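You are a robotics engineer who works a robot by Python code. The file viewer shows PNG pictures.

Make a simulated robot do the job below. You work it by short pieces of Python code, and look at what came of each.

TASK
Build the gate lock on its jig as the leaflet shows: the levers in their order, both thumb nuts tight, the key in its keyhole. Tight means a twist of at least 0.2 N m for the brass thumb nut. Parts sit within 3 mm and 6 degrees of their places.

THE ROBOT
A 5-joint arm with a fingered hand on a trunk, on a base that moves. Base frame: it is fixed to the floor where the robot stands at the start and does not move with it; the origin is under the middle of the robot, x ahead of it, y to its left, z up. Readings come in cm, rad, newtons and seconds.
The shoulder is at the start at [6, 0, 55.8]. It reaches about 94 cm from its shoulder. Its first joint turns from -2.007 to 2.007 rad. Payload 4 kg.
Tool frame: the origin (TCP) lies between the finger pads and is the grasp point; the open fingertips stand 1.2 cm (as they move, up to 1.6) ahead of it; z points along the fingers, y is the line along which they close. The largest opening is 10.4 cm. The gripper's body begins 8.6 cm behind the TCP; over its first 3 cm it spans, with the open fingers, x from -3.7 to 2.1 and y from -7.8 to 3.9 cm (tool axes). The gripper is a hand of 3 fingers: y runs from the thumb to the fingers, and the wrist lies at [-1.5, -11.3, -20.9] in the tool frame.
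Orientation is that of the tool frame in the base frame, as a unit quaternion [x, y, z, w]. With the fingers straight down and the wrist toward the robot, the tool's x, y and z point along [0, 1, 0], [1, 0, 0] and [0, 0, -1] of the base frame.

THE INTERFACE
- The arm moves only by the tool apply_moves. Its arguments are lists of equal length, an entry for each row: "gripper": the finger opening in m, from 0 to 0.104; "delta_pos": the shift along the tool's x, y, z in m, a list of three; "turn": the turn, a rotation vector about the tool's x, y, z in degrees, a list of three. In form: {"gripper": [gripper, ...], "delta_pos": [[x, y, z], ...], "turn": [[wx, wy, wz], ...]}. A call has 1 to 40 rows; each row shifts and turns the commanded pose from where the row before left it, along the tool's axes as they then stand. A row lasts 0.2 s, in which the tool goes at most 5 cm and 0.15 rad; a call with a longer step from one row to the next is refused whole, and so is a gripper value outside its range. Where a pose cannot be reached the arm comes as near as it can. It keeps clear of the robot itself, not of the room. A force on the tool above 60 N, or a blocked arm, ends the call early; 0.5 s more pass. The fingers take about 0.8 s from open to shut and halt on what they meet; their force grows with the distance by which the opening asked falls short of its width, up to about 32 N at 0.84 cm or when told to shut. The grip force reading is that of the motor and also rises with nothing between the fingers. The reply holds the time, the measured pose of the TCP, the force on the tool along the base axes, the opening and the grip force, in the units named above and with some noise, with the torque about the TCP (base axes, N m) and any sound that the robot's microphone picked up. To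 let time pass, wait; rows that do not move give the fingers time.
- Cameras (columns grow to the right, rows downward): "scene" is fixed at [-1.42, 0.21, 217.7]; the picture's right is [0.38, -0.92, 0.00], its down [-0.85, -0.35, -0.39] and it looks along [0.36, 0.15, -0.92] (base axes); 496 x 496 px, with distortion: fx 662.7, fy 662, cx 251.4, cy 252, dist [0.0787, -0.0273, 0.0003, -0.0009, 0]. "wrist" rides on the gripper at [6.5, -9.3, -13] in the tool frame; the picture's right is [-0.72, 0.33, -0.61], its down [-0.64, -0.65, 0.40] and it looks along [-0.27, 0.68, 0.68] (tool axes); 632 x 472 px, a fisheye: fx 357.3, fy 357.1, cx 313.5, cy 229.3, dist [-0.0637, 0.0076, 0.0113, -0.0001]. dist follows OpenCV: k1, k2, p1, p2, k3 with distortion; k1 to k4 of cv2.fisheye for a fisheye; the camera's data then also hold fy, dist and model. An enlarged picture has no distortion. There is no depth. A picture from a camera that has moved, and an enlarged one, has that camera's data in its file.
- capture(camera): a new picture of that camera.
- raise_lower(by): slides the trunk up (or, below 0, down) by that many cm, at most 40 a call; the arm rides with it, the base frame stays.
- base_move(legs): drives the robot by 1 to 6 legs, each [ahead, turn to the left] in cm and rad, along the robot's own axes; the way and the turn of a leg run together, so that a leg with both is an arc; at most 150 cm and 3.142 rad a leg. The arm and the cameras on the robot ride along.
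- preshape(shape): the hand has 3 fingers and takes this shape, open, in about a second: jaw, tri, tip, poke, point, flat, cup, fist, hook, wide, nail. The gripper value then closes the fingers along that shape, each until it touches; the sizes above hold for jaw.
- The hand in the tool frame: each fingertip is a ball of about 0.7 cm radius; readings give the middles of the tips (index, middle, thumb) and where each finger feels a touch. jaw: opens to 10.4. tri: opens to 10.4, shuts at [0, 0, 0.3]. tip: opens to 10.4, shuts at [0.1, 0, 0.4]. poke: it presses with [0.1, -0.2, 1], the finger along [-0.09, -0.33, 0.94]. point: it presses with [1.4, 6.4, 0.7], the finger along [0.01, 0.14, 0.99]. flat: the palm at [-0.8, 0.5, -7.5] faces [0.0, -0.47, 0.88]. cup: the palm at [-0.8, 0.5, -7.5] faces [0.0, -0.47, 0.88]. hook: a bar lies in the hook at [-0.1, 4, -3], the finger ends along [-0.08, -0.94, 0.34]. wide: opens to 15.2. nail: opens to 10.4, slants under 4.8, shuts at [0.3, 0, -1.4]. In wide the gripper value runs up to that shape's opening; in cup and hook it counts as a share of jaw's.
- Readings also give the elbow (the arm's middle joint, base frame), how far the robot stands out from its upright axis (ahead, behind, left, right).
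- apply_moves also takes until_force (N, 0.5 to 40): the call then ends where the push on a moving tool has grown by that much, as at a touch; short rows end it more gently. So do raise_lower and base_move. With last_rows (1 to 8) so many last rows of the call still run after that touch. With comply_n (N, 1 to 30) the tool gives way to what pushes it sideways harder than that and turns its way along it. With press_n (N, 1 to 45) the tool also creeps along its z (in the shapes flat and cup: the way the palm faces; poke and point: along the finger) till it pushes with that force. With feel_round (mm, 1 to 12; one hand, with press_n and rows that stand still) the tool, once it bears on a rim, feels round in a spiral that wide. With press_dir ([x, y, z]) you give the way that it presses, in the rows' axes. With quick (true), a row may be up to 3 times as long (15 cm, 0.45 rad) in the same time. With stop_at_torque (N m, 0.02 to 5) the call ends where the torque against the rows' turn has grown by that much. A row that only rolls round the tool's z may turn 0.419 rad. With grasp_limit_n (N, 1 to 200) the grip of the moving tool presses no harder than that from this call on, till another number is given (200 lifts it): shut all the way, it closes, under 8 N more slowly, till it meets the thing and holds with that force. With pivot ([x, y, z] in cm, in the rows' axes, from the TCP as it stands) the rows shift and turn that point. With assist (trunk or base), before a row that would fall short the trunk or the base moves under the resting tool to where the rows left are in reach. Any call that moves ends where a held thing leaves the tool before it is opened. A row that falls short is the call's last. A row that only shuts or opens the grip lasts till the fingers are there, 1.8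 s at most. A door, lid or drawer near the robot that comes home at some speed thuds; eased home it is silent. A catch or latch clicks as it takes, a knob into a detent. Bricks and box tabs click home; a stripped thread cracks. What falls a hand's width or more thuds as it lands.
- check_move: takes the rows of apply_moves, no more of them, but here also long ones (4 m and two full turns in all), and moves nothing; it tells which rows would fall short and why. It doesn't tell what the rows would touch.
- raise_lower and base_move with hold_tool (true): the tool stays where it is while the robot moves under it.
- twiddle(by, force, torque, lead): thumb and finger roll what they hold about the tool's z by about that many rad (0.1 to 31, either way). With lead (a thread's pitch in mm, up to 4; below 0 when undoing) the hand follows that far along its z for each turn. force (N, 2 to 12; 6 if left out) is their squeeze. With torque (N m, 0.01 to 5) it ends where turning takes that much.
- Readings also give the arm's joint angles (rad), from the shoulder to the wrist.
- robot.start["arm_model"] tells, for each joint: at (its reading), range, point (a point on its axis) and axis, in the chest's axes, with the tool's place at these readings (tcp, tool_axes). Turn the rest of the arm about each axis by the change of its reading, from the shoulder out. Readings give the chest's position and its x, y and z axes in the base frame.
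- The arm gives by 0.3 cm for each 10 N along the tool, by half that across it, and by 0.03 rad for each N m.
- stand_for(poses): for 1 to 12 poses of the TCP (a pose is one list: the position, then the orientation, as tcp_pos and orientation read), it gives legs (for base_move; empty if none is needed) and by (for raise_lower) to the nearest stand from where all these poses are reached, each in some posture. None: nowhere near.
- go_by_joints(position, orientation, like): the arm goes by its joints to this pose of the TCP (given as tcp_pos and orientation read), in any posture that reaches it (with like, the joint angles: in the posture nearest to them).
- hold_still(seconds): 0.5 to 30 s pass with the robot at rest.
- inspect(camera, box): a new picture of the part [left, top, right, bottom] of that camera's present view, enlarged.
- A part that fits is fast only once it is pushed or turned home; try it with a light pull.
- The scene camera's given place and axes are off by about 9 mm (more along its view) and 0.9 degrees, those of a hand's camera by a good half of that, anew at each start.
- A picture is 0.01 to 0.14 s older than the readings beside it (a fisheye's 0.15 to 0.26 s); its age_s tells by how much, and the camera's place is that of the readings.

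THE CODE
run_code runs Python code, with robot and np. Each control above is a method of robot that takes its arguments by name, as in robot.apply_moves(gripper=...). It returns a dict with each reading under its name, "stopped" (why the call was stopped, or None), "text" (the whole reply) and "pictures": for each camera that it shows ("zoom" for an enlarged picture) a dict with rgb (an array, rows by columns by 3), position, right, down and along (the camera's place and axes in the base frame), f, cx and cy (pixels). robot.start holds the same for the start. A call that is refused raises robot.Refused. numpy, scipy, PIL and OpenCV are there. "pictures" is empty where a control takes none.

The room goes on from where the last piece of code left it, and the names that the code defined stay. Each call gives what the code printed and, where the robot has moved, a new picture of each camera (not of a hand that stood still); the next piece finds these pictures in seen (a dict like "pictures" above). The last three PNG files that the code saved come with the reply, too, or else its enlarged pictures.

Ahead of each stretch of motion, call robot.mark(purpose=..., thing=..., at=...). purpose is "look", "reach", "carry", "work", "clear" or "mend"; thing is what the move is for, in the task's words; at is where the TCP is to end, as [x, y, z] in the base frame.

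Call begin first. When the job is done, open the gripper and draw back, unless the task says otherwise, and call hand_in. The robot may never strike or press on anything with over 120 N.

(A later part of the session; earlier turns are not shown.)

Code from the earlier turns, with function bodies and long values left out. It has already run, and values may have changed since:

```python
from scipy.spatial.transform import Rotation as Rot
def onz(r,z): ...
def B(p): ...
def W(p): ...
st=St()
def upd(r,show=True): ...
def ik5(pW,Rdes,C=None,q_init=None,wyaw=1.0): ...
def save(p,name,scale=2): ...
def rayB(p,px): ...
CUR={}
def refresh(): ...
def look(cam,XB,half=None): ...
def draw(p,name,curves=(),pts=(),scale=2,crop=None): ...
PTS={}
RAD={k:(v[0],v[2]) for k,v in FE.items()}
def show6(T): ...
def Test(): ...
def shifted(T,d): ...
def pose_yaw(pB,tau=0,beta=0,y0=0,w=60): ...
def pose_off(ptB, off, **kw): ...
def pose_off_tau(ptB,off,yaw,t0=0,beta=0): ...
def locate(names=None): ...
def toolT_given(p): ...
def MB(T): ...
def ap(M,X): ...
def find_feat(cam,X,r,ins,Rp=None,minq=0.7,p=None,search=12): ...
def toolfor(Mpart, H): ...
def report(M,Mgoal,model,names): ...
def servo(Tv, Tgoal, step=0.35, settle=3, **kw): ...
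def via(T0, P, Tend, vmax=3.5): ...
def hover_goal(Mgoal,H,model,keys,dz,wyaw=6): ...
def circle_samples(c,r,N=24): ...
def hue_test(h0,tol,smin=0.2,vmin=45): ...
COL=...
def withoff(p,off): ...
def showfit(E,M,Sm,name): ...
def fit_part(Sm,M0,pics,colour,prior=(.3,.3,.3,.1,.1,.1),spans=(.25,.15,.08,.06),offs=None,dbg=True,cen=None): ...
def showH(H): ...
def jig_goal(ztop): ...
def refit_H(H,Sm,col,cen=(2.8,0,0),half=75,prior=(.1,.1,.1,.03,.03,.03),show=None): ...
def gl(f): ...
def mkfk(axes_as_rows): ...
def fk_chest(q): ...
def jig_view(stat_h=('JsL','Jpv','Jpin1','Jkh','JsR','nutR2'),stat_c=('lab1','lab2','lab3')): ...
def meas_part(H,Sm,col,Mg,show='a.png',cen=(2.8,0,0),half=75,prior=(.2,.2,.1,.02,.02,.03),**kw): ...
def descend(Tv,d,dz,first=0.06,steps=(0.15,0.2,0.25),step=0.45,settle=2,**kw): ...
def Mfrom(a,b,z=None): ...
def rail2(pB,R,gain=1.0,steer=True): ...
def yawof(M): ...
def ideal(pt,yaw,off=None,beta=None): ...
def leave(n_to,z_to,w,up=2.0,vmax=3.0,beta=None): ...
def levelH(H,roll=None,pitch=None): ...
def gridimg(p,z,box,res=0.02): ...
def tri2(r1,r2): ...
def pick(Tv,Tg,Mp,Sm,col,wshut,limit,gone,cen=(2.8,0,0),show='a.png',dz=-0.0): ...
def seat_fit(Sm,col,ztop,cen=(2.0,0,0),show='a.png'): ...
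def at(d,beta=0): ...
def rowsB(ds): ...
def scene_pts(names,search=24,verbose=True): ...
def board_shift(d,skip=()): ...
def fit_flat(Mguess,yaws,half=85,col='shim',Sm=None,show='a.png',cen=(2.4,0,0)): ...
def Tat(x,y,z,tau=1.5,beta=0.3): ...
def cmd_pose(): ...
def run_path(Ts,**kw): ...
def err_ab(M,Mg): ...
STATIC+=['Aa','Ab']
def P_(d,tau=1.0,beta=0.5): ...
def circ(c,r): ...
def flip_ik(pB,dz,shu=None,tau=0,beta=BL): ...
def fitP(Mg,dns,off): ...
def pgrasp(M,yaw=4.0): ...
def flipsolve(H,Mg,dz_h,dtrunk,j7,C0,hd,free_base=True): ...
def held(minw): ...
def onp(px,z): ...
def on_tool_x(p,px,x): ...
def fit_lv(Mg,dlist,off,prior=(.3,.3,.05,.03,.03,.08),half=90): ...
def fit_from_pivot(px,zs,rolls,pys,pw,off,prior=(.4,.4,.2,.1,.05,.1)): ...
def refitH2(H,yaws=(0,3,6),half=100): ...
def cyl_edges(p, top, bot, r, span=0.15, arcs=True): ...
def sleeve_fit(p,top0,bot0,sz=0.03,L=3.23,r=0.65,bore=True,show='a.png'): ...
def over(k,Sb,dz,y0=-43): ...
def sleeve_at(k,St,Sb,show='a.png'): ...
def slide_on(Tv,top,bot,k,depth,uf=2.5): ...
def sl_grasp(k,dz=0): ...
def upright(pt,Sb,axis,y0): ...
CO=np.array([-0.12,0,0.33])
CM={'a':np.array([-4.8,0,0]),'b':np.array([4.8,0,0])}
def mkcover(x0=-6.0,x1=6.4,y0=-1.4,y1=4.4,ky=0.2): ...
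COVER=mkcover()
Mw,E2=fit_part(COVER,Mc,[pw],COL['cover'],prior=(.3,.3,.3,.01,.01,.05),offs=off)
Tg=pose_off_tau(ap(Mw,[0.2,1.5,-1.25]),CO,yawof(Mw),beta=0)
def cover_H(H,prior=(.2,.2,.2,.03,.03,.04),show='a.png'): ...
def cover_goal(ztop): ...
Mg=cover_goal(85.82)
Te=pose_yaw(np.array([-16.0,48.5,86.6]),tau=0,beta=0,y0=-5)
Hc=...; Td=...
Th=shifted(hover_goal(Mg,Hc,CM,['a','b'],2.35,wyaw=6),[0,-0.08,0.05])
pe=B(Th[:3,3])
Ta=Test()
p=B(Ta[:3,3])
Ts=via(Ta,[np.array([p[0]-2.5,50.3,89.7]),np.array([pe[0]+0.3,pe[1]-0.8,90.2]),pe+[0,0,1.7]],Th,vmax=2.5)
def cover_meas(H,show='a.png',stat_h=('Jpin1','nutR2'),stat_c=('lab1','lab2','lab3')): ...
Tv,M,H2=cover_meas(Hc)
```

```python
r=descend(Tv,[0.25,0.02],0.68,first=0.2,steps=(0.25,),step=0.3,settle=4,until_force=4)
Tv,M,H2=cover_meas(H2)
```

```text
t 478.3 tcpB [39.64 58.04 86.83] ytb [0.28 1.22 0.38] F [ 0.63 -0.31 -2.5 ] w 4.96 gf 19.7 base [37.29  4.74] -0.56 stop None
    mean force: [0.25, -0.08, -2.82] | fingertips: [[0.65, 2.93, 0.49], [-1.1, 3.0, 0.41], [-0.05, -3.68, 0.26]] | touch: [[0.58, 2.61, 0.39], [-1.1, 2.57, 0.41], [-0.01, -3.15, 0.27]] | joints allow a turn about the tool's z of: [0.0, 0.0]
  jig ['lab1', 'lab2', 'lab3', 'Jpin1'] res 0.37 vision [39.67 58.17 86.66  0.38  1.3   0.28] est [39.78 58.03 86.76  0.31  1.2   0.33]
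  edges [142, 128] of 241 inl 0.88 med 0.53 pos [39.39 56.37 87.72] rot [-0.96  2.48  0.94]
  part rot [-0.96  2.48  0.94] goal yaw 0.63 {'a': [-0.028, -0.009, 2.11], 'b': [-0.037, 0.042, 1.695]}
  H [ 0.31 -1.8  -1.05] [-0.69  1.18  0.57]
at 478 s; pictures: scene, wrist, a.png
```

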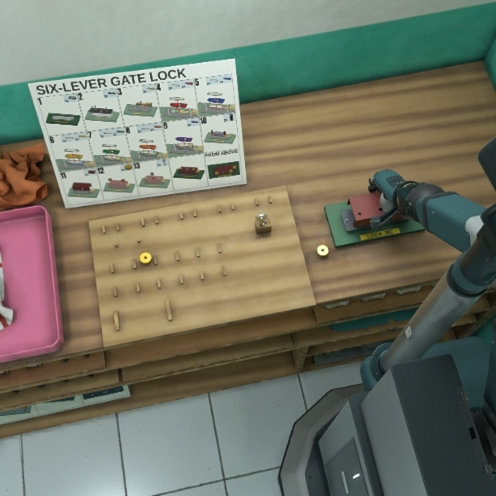

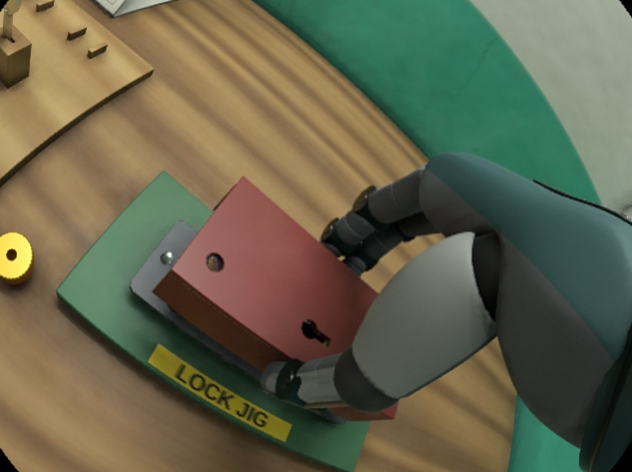

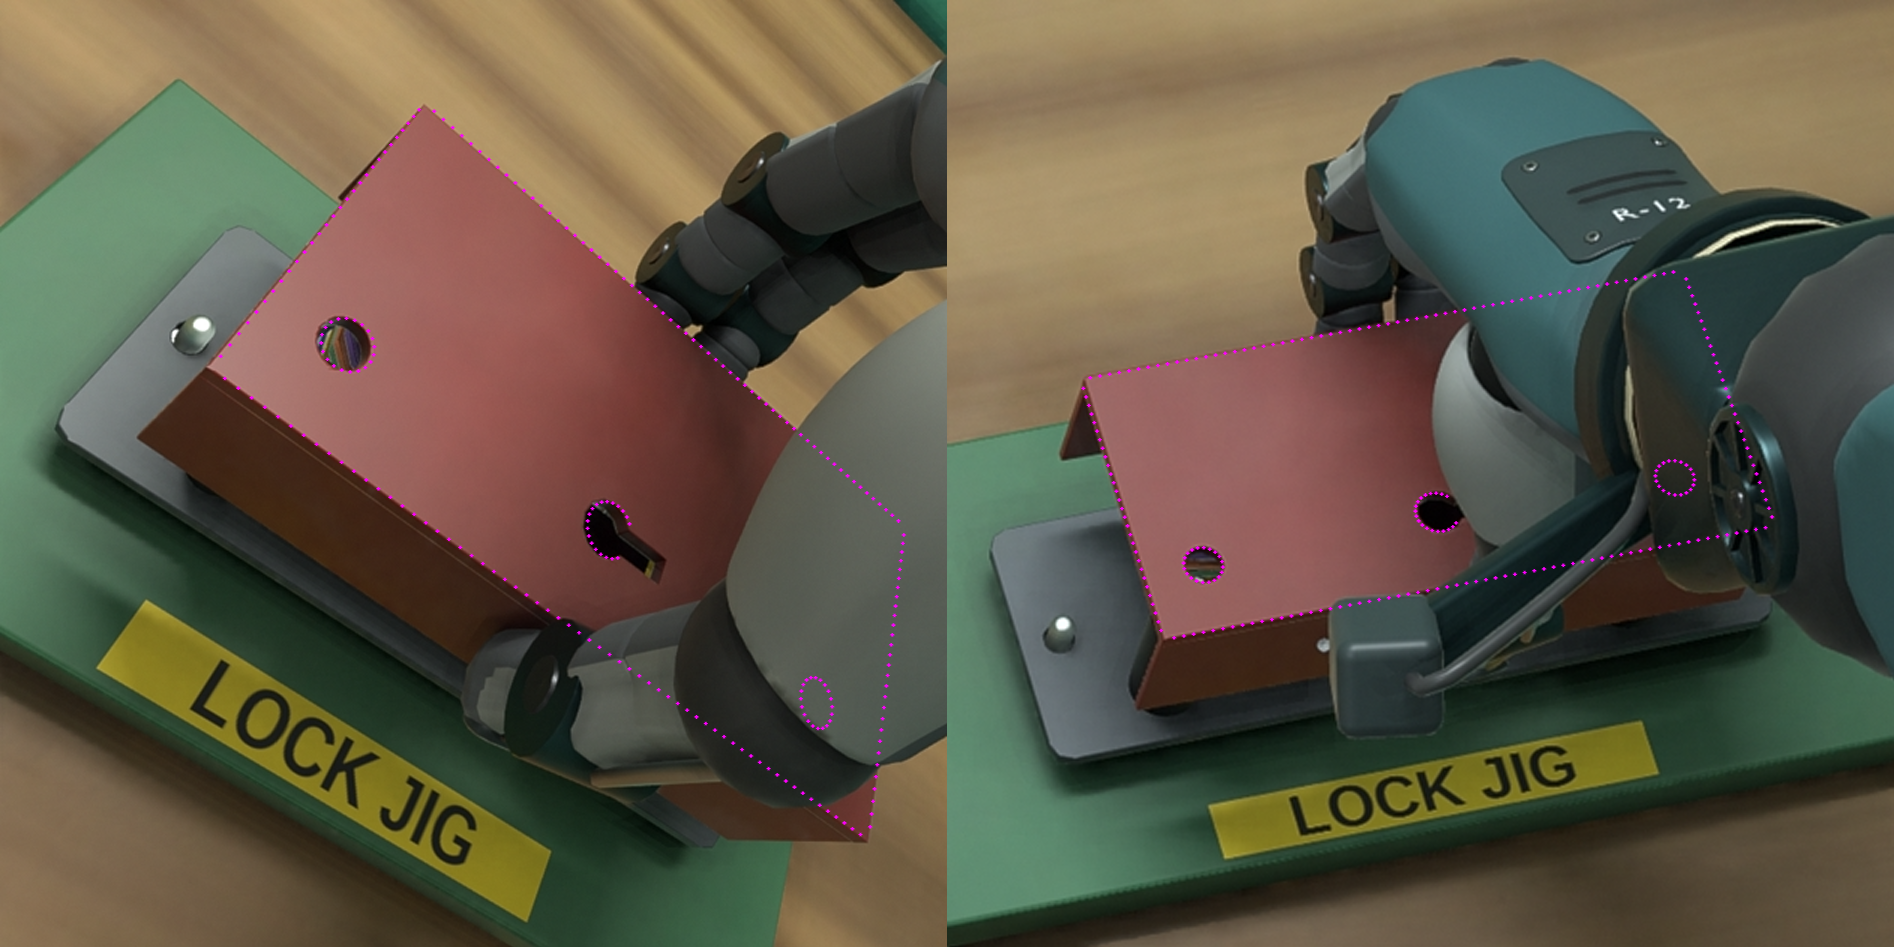

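```python
r=descend(Tv,[0.03,-0.01],2.15,first=0.15,steps=(0.2,0.2,0.2,0.25),step=0.28,settle=0,until_force=5)
Tv,M,H2=cover_meas(H2)
```

```text
t 480.7 tcpB [39.78 58.03 85.55] ytb [0.28 1.22 0.38] F [-0.63  0.31 -0.1 ] w 4.19 gf 19.5 base [37.28  4.74] -0.56 stop stopped in row 9: the force on the tool changed by as much as was asked; the commanded pose now lies on the row's line, as far along as the tool got
    fingertips: [[0.61, 2.69, 0.41], [-1.04, 2.69, 0.38], [0.11, -3.47, 0.24]] | joints allow a turn about the tool's z of: [0.0, 0.0] | stopped in row 9: the force on the tool changed by as much as was asked; the commanded pose now lies on the row's line, as far along as the tool got
  jig ['lab1', 'lab2', 'lab3', 'Jpin1'] res 0.25 vision [39.77 58.14 85.47  0.36  1.22  0.36] est [39.8  58.03 85.52  0.31  1.19  0.44]
  edges [36, 18] of 241 inl 0.94 med 0.27 pos [39.37 56.4  86.39] rot [-0.92  1.87  0.38]
  part rot [-0.92  1.87  0.38] goal yaw 0.63 {'a': [-0.048, 0.061, 0.727], 'b': [-0.053, 0.018, 0.414]}
  H [ 0.43 -1.75 -0.9 ] [-0.57  0.66  0.03]
at 482 s; pictures: scene, wrist, a.png
```

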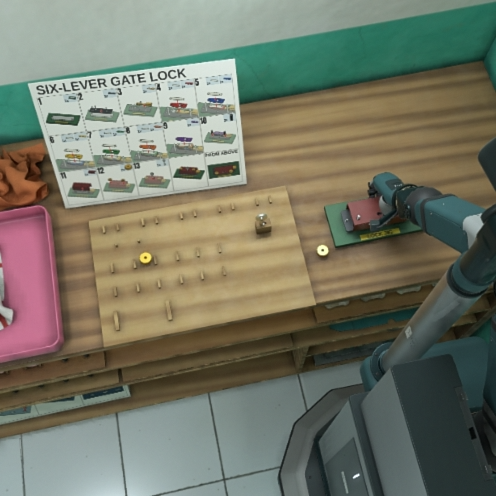

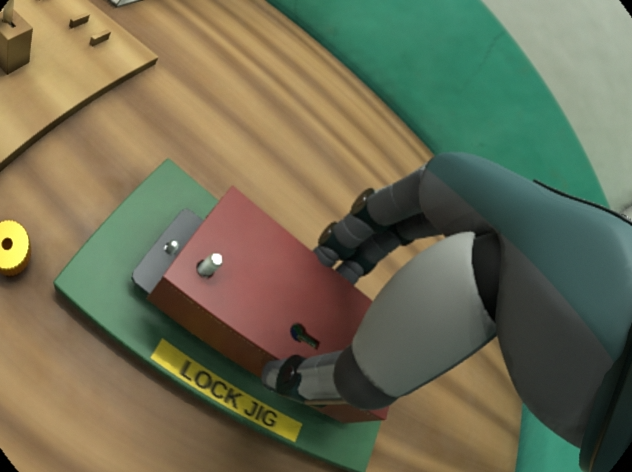

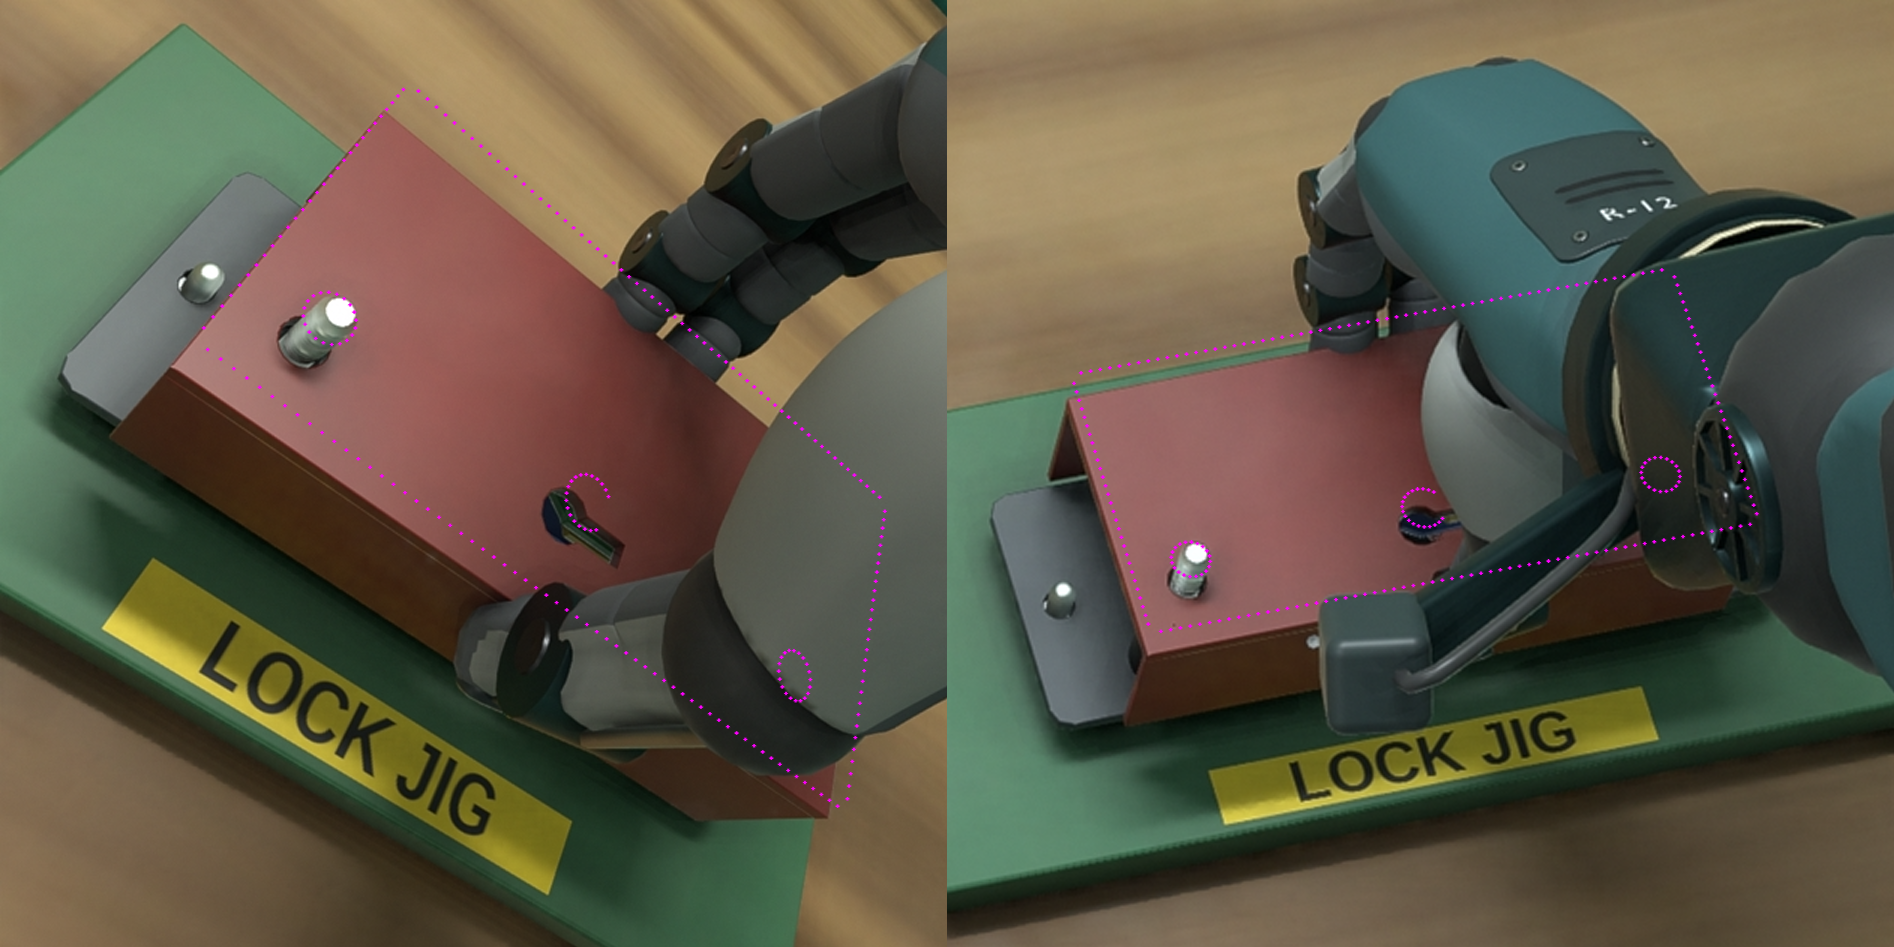

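```python
Tv,off=jig_view(stat_h=('Jpin1','JsL','nutR2'))
def cover_seat(off,zs=(85.3,85.55,85.8),rolls=(0,-4),cen=(-1.8,1.0,-0.5),cams=('wrist','scene')):
    M0=cover_goal(85.7); pics=[look('wrist',ap(M0,cen),140)] if 'wrist' in cams else []
    if 'scene' in cams: pics.append(look('scene',ap(M0,[0,1,0]),42))
    best=None
    for z in zs:
        for ro in rolls:
            M0=cover_goal(z); M0[:3,:3]=M0[:3,:3]@Rot.from_euler('x',ro,degrees=True).as_matrix()
            M,E=fit_part(COVER,M0,pics,COL['cover'],prior=(.2,.2,.3,.08,.04,.03),offs=off,dbg=False)
            if best is None or st.fitq[0]>best[0]: best=(st.fitq[0],M,E)
    _,M,E=best; showfit(E,M,COVER,'a.png'); print(best[0]); report(M,cover_goal(0),CM,['a','b']); return M
Mcs=cover_seat(off)
print([ap(MB(Tv),f).round(2) for f in st.r['fingertips']]); print(st.r['text'])
```

```text
jig ['lab1', 'lab2', 'lab3', 'Jpin1', 'JsL'] res 0.44 vision [39.78 58.14 85.48  0.37  1.26  0.38] est [39.8  58.03 85.52  0.31  1.19  0.44]
254
  part rot [-1.72 -0.09  0.52] goal yaw 0.63 {'a': [-0.037, -0.05, 85.801], 'b': [-0.037, -0.068, 85.816]}
[array([39.14, 60.82, 85.07]), array([40.79, 60.83, 85.06]), array([39.68, 54.66, 85.27])]
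time: 480.7
tcp_pos: [70.35, 0.01, 85.55]
orientation: [0.464, 0.886, 0.002, -0.011]
contact_force: [-0.1, 0.7, -0.1]
torque: [-0.06, 0.06, 0.01]
grip_width: 4.19
grasp_force: 19.5
shape: jaw
fingertips: [[0.61, 2.69, 0.41], [-1.04, 2.69, 0.38], [0.11, -3.47, 0.24]]
joint angles: [-1.614, 0.401, 0.0, 2.051, 0.0, 0.051, 0.035]
elbow: [41.61, -23.23, 131.66]
joints allow a turn about the tool's z of: [0.0, 0.0]
trunk travel left (down, up): [-53.1, 45.9]
robot x, y, heading: [24.86, -28.26, -0.978]
stands out: [28.6, 28.6, 59.6, 32.6]
chest position: [24.99, -28.07, 101.73]
chest axes: [[0.5574, -0.8303, 0.0], [0.8303, 0.5574, -0.0003], [0.0002, 0.0002, 1.0]]
stopped in row 9: the force on the tool changed by as much as was asked; the commanded pose now lies on the row's line, as far along as the tool got
at 487 s; pictures: a.png
```

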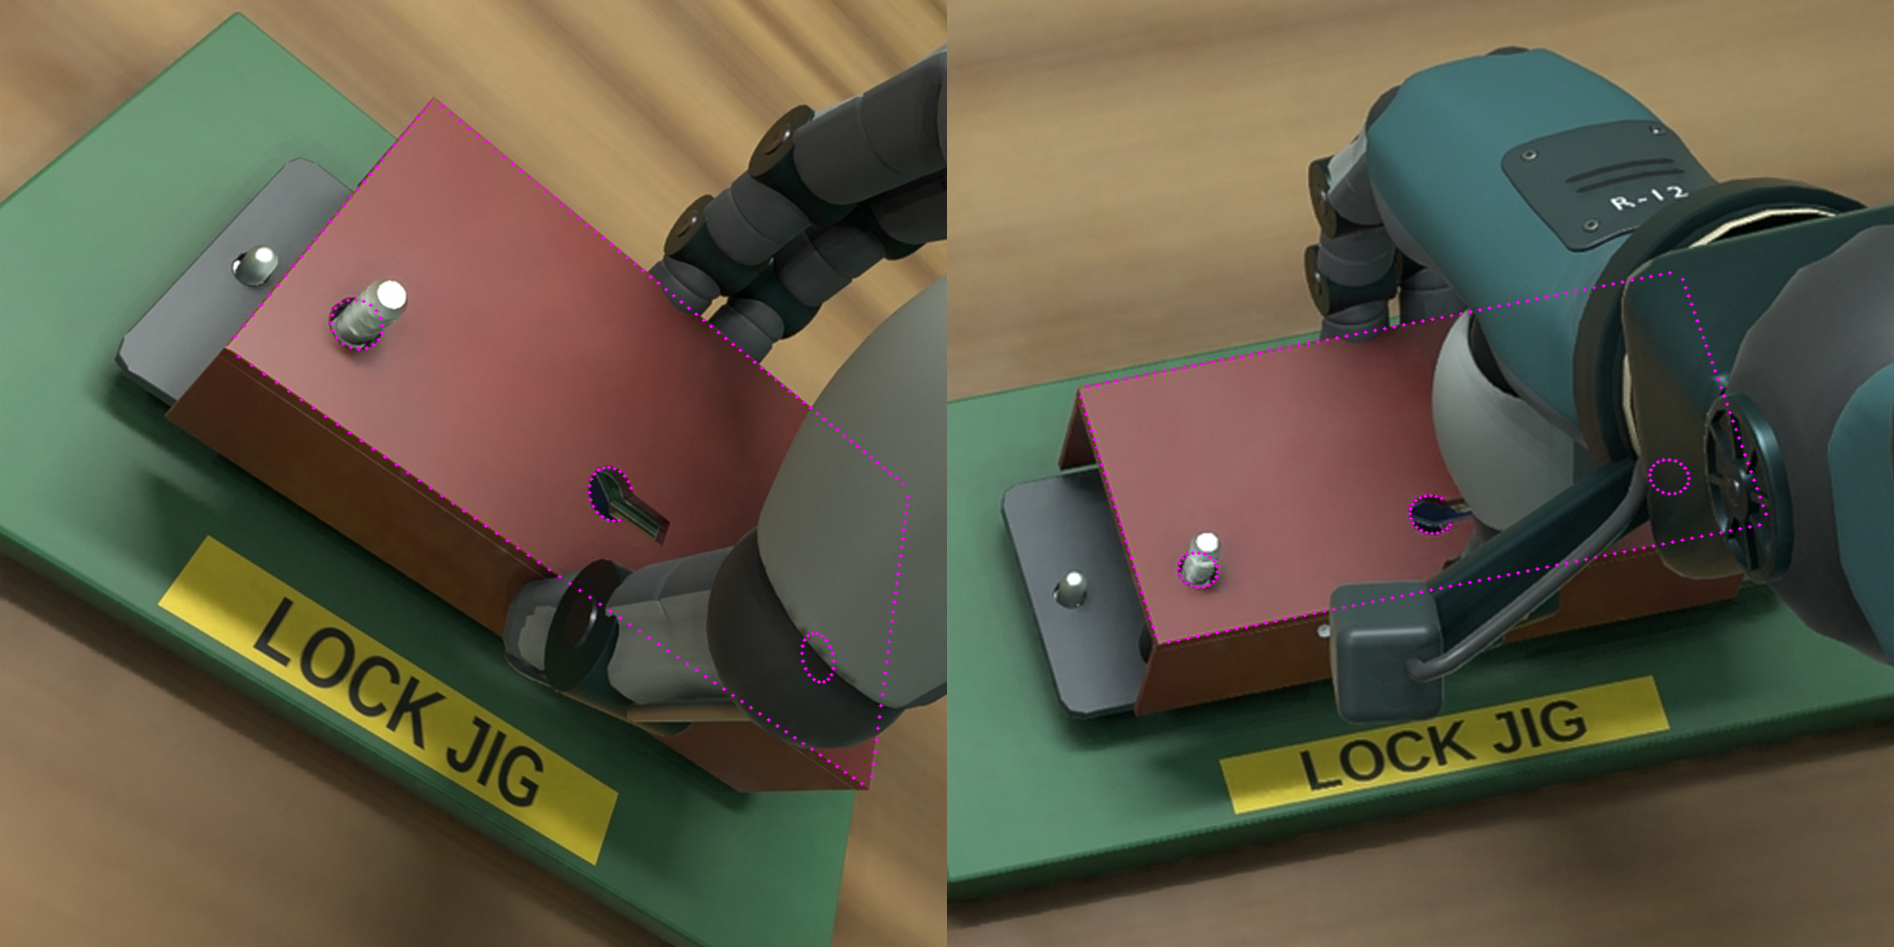

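```python
robot.mark(purpose='clear',thing='cover',at=W([38.5,54.5,89.3]).tolist())
Ta=Test(); p=B(Ta[:3,3]); Te=pose_yaw(np.array([37.3,52.4,89.2]),tau=0,beta=0,y0=5)
Ts=[Ta,Ta]+via(Ta,[p+[0,0,2.6]],Te,vmax=2.5)
r=run_path(Ts,grip=0.074)
robot.mark(purpose='reach',thing='first thumb nut',at=W([26.0,52.2,79.25]).tolist())
r=upd(robot.preshape(shape='nail')); st.grip=0.104
r=upd(robot.base_move(legs=[[-11.3,0.0]]))
out=scene_pts(['nutR2','JsL','JsR','nutL'])
Mcs=cover_seat(None,zs=(85.8,),rolls=(0,-2),cams=('scene',))
print(RAD['nutR2'],RAD['JsL'])
```

```text
t 491.2 tcpB [37.42 52.32 89.04] ytb [ 5.15 -0.    0.  ] F [ 0.21 -0.75  0.1 ] w 7.6 gf 0.0 base [37.28  4.74] -0.56 stop None
    fingertips: [[0.58, 4.43, 0.38], [-1.08, 4.36, 0.42], [-0.06, -4.5, 0.29]] | joints allow a turn about the tool's z of: [0.0, 0.0]
t 492.1 tcpB [37.44 52.32 89.04] ytb [ 5.15 -0.    0.  ] F [-0.65 -0.77 -0.4 ] w 9.75 gf 0.1 base [37.29  4.72] -0.56 stop None
    fingertips: [[-0.01, 5.76, 0.23], [-0.92, -0.39, -4.66], [-0.02, -5.86, 0.18]]
t 493.8 tcpB [26.03 52.52 89.05] ytb [5.15 0.1  0.05] F [-0.42 -0.08  0.6 ] w 10.41 gf 0.1 base [25.84  4.87] -0.57 stop None
    fingertips: [[-0.01, 5.76, 0.23], [-0.87, -0.42, -4.65], [-0.02, -5.86, 0.18]]
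   nutR2 (array([26.01, 52.22, 81.34]), array([-0.,  0.]))
   JsL not seen
   JsR not seen
   nutL (array([-12.9 ,  57.98,  82.37]), array([0., 0.]))
100
  part rot [-3.07 -0.04  0.61] goal yaw 0.63 {'a': [0.034, 0.102, 85.823], 'b': [0.034, 0.099, 85.828]}
(0.32, 0) (0.2, 1)
at 494 s; pictures: scene, wrist, a.png
```

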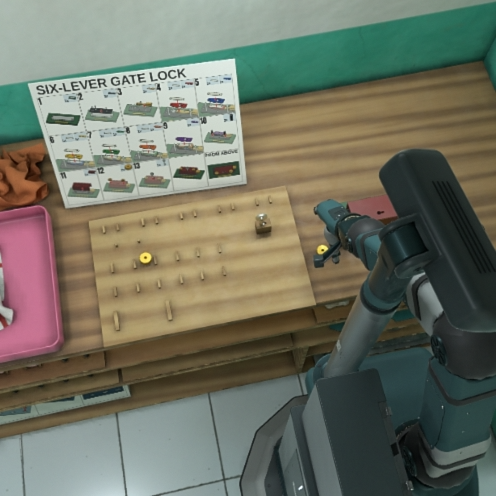

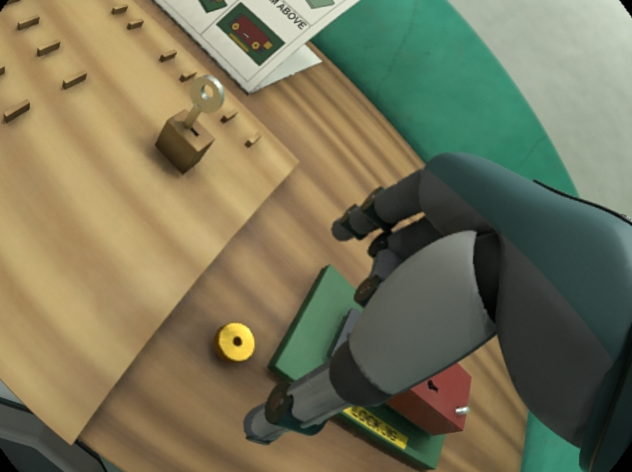

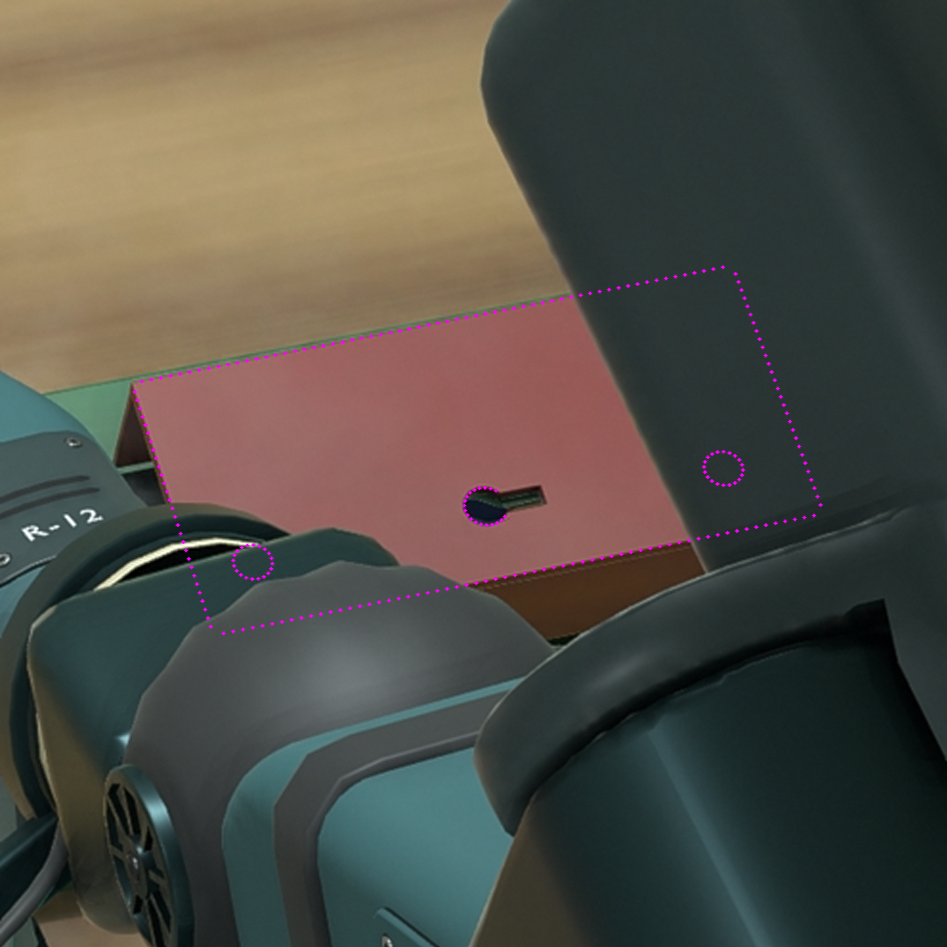

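```python
Tv,off=locate(['nutR2','JsR'])
KEYW=withoff(look('wrist',np.array([13.63,59.97,85.5]),53),off); save(KEYW,'k1.png',2)
KEYS=look('scene',np.array([13.63,59.97,85.5]),42); save(KEYS,'k2.png',2)
NO2=np.array([0.17,-0.03,-1.45])
def nut_grasp(k,dz=0): return pose_off(PTS[k]+[0,0,-0.53+dz],NO2,tau=0,beta=0,y0=8)
Tg=nut_grasp('nutR2'); Th=nut_grasp('nutR2',1.6); print(show6(Tg))
q,Ta=ik5(Tv[:3,3],Tv[:3,:3]); Ta[:3,3]=Tv[:3,3]
Ts=via(Ta,[B(Th[:3,3])+[0,0,2.5]],Th,vmax=2.0); N=len(Ts)-1; print(N)
r=run_path(Ts,grip=[max(0.037,0.104-0.067*(i+1)/3) for i in range(N)]+[0.037]*3,settle=3)
Tv,off=locate(['nutR2','JsL','Jpin1']); save(look('wrist',PTS['nutR2'],80),'z.png',1)
```

```text
loc 2 res 0.03 vision [25.97 52.54 89.    5.33  0.03 -0.04] est [26.06 52.51 89.04  5.21 -0.06  0.01]
[26.18 52.26 79.36  4.98 -0.    0.  ]
5
t 495.8 tcpB [26.3  52.29 80.88] ytb [ 5.   -0.1  -0.05] F [ 0.08 -0.06 -0.1 ] w 3.75 gf 0.0 base [25.83  4.87] -0.57 stop None
    mean force: [0.19, 0.21, -0.12] | fingertips: [[0.23, 2.56, -1.29], [-0.87, -0.42, -4.65], [0.07, -2.55, -1.44]] | joints allow a turn about the tool's z of: [0.0, 0.0]
  loc 1 res 0.01 vision [26.23 52.31 80.93  5.23 -0.12 -0.06] est [26.29 52.31 80.94  5.06 -0.17  0.01]
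at 496 s; pictures: scene, wrist, k1.png, k2.png, z.png
```

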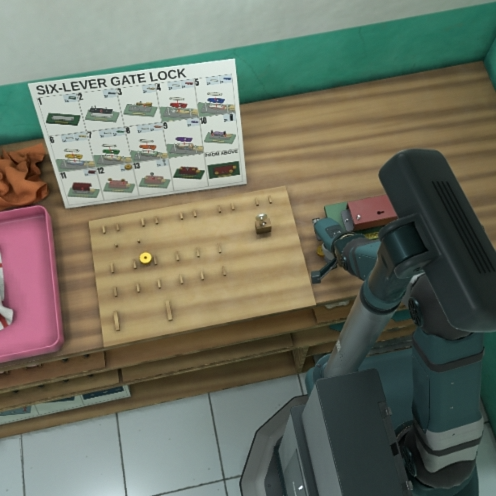

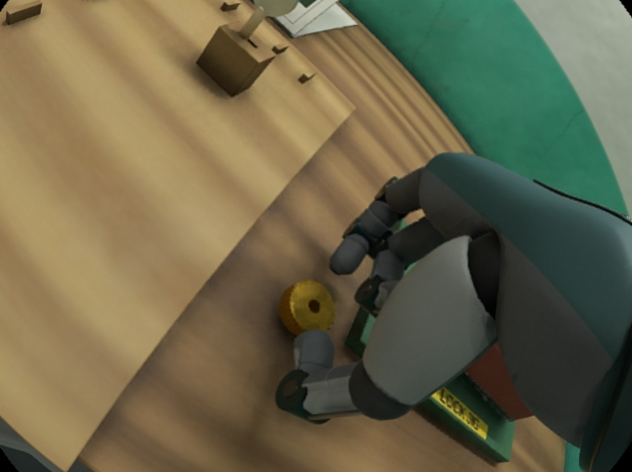

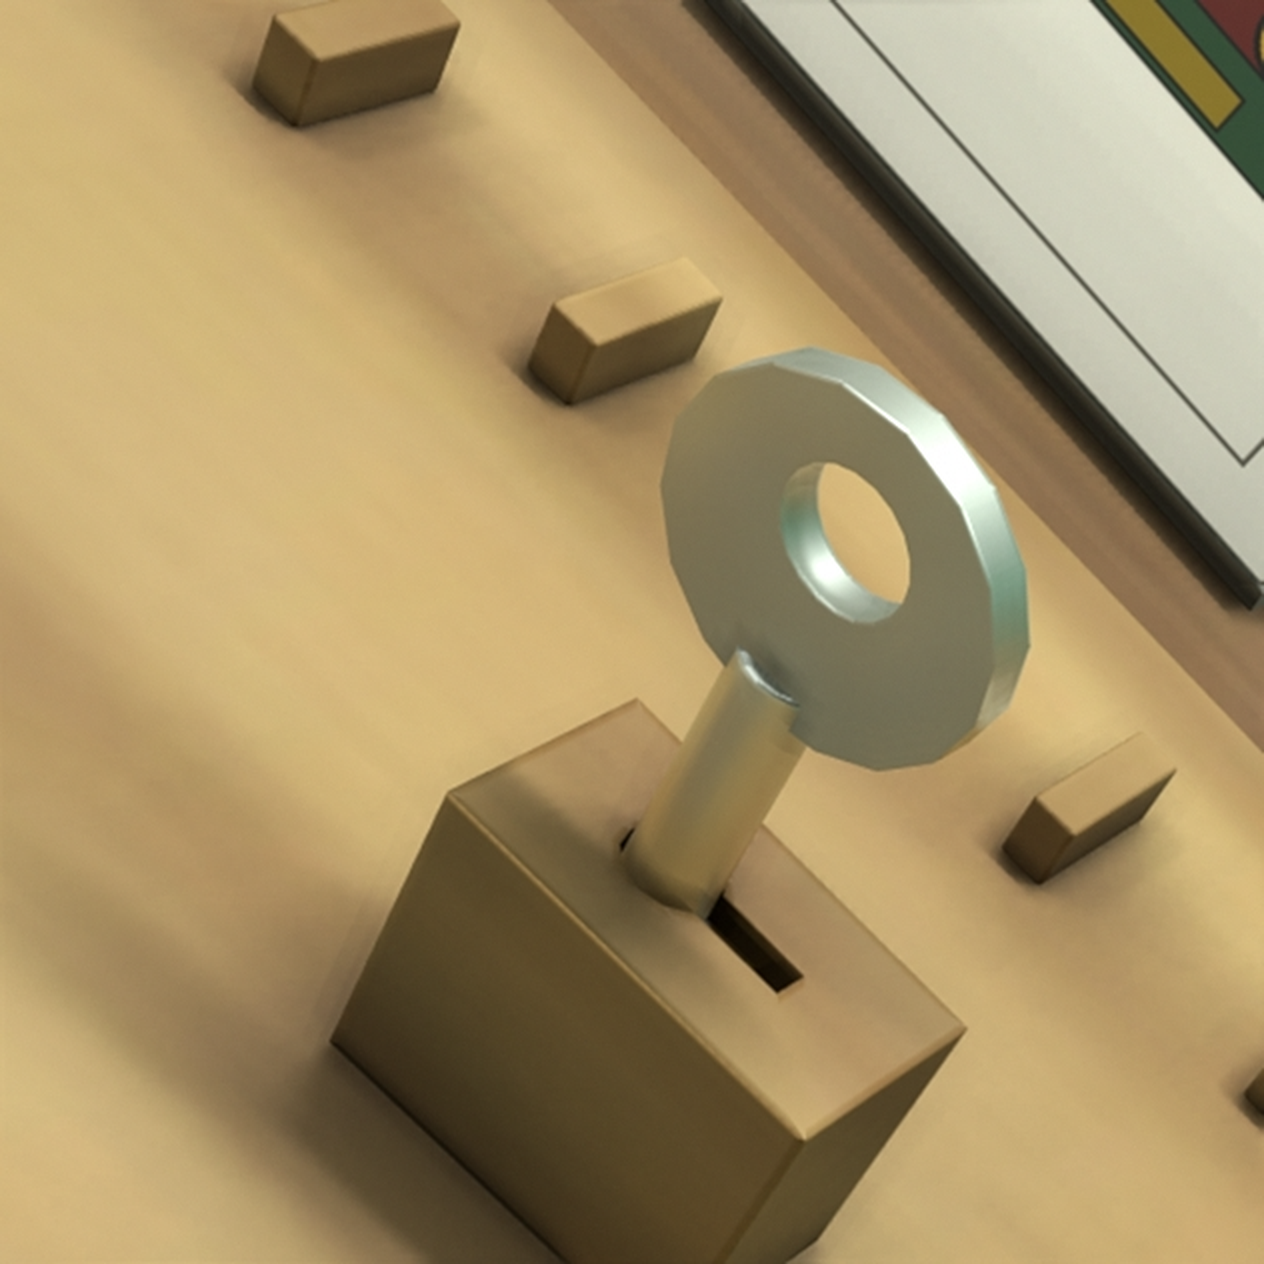

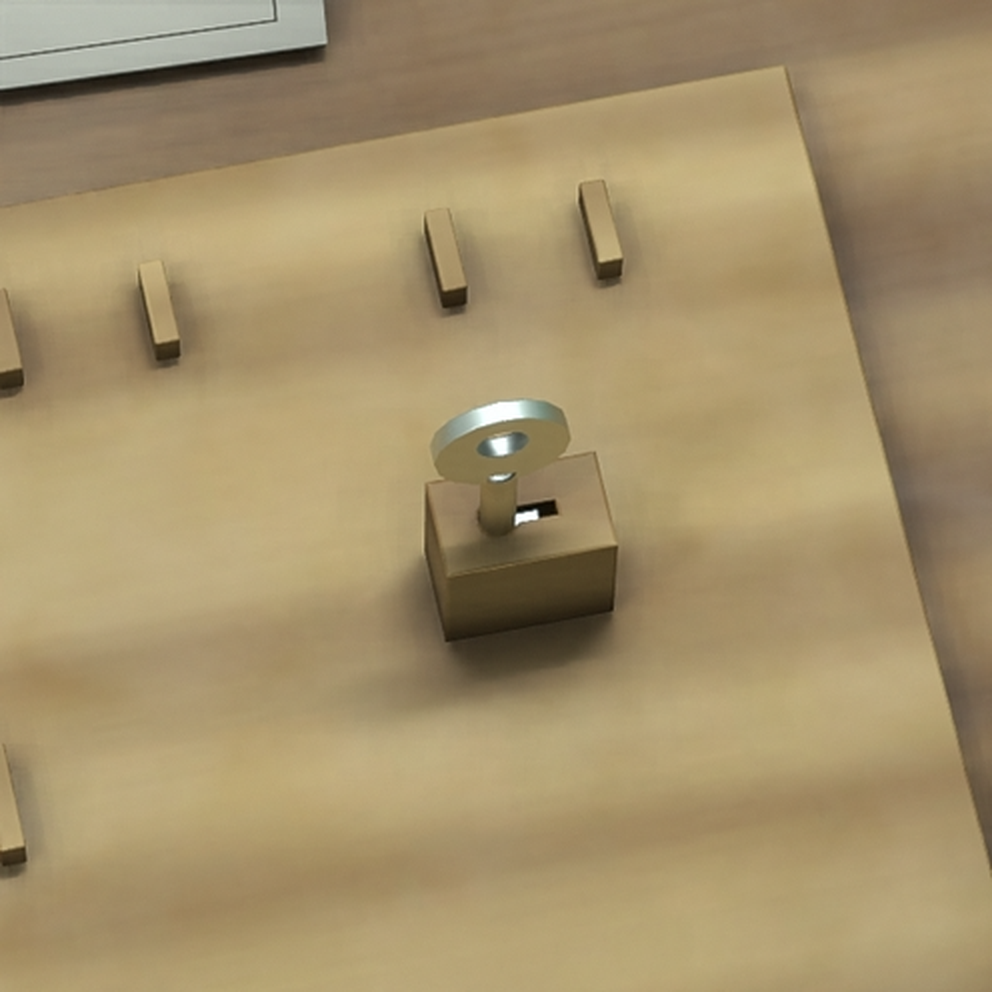

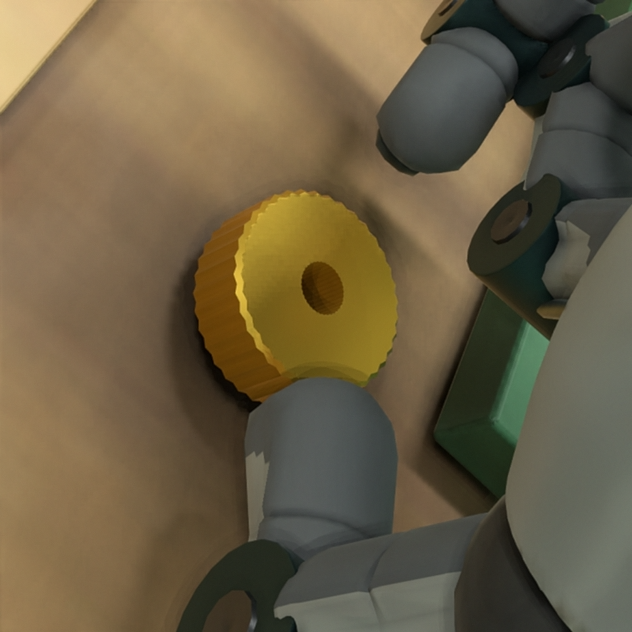

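```python
r=servo(Tv,Tg,step=0.45,settle=1,until_force=3)
r=upd(robot.apply_moves(gripper=[0.0]*2,delta_pos=[[0,0,0]]*2,turn=[[0,0,0]]*2,grasp_limit_n=5)); st.grip=0.0
refresh(); Tt=toolT_given(CUR['wrist']); print(show6(Tt),show6(Test()))
pw=look('wrist',PTS['nutR2'],60); f=find_feat('wrist',PTS['nutR2'],0.32,0,p=pw,search=18); X=onz(rayB(pw,f[1]),81.34); print(X,f[3])
Nt=ap(np.linalg.inv(MB(Tt)),X); print('nut top in tool',Nt)
draw(pw,'a.png',curves=[circ(X,1.27),circ(X,.32),circ(X-[0,0,1.45],1.27)],scale=1.5);
```

```text
t 497.0 tcpB [26.29 52.25 79.38] ytb [ 5.15 -0.15  0.05] F [ 0.25 -0.17 -0.3 ] w 3.78 gf 0.0 base [25.83  4.89] -0.57 stop None
    fingertips: [[0.22, 2.62, -1.42], [-0.87, -0.42, -4.65], [0.07, -2.55, -1.44]] | joints allow a turn about the tool's z of: [0.0, 0.0]
t 499.1 tcpB [26.29 52.26 79.43] ytb [ 5.15 -0.15  0.05] F [-0.52  0.48  0.1 ] w 2.02 gf 4.9 base [25.83  4.87] -0.57 stop None
    mean force: [0.05, 0.07, 0.13] | fingertips: [[0.3, 1.41, -1.42], [-0.88, -0.4, -5.38], [0.2, -2.16, -1.51]] | touch: [[0.3, 1.08, -1.46], -, [0.18, -1.52, -1.49]] | joints allow a turn about the tool's z of: [0.0, 0.0]
[26.14 52.29 79.47  5.22 -0.15 -0.08] [26.22 52.26 79.47  5.09 -0.1  -0.1 ]
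[26.01 52.13 81.34] 1.0
nut top in tool [ 0.14 -0.14 -1.87]
at 499 s; pictures: scene, wrist, a.png
```

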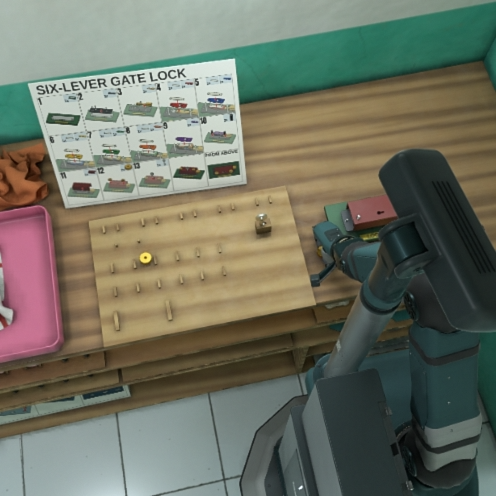

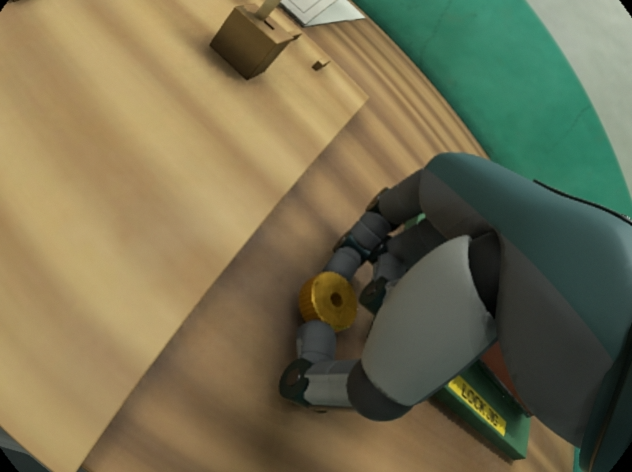

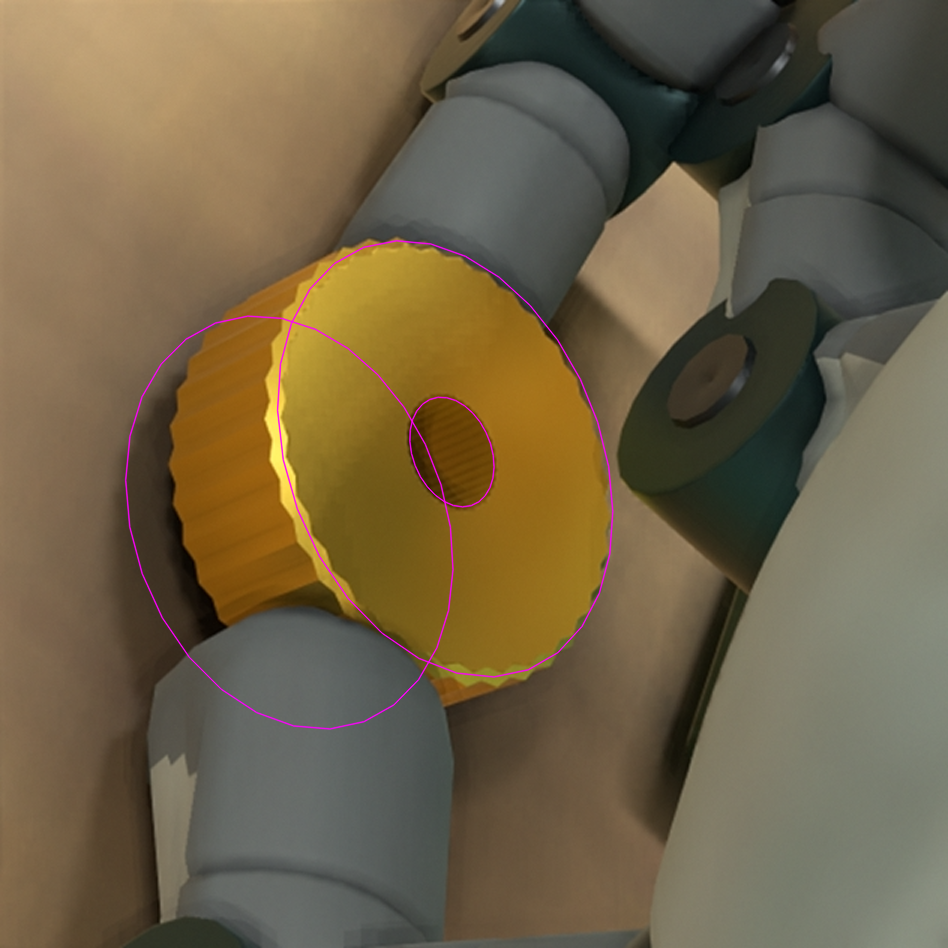

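```python
NUT=np.array([[1.275*np.cos(a),1.275*np.sin(a),0,np.cos(a),np.sin(a),0] for a in np.linspace(0,2*np.pi,120,endpoint=False)]+circle_samples((0,0),.32,40))
COL['nut']=hue_test(48,20,smin=0.3,vmin=50)
Mn=np.eye(4); Mn[:3,3]=X
Mfit,E=fit_part(NUT,Mn,[pw],COL['nut'],prior=(.1,.1,.01,.05,.05,.001),spans=(.12,.08,.06))
Hn=np.linalg.inv(MB(Tt))@Mn; Nb=ap(Hn,[0,0,-1.45])
Th=shifted(over('JsL',Nb,0.7,-3),[0,-0.08,0.1]); pe=B(Th[:3,3]); print(show6(Th))
robot.mark(purpose='carry',thing='first thumb nut',at=over('JsL',Nb,-0.1,-3)[:3,3].tolist())
Ta=Test(); p=B(Ta[:3,3])
Ts=via(Ta,[p+[0.3,0.1,3.5],np.array([29.5,53.8,87.6]),pe+[-1.2,-0.5,1.0]],Th,vmax=2.8); print(len(Ts))
r=run_path(Ts,grip=0.0,settle=4)
def nut_meas(Hn,k,stereo=True,**kw):
    Tv,off=jig_view(**kw); Mh=MB(Tv)@Hn; pics=[look('wrist',ap(Mh,[0,0,-.5]),60)]
    if stereo: pics.append(look('scene',Mh[:3,3],42))
    M,E=fit_part(NUT,Mh,pics,COL['nut'],prior=(.2,.2,.08 if stereo else .01,.08,.08,.001),offs=off,spans=(.2,.12,.08,.06)); showfit(E,M,NUT,'a.png')
    H2=np.linalg.inv(MB(Tv))@M; print('  in hand',H2[:3,3],'axis',M[:3,2],'bottom err',ap(M,[0,0,-1.45])-PTS[k]); return Tv,M,H2
Tv,M,H2=nut_meas(Hn,'JsL',stat_h=('Jpin1',))
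```

```text
edges [158] of 160 inl 0.51 med 1.47 pos [25.99 52.14 81.34] rot [-2.57  0.84 -0.02]
[34.77 56.36 87.31 -4.94 -0.    0.  ]
10
t 501.9 tcpB [34.8  56.22 87.38] ytb [-4.69 -0.2  -0.12] F [ 0.3  -0.09  0.9 ] w 2.02 gf 5.2 base [25.83  4.87] -0.57 stop None
    mean force: [0.21, -0.19, -0.67] | fingertips: [[0.24, 1.43, -1.25], [-0.93, -0.33, -5.74], [0.2, -2.16, -1.51]] | touch: [[0.24, 1.04, -1.36], -, [0.28, -1.56, -1.51]] | joints allow a turn about the tool's z of: [0.0, 0.0]
  jig ['lab1', 'lab2', 'lab3', 'Jpin1'] res 0.34 vision [34.79 56.33 87.15 -4.71 -0.19 -0.18] est [34.81 56.23 87.28 -4.74 -0.17 -0.1 ]
  edges [156, 36] of 160 inl 0.58 med 1.16 pos [34.74 56.34 88.8 ] rot [-2.33  0.31 -9.94]
  in hand [ 0.04  0.01 -1.65] axis [0.01 0.04 1.  ] bottom err [ 0.11 -0.02  0.42]
at 502 s; pictures: scene, wrist, a.png
```

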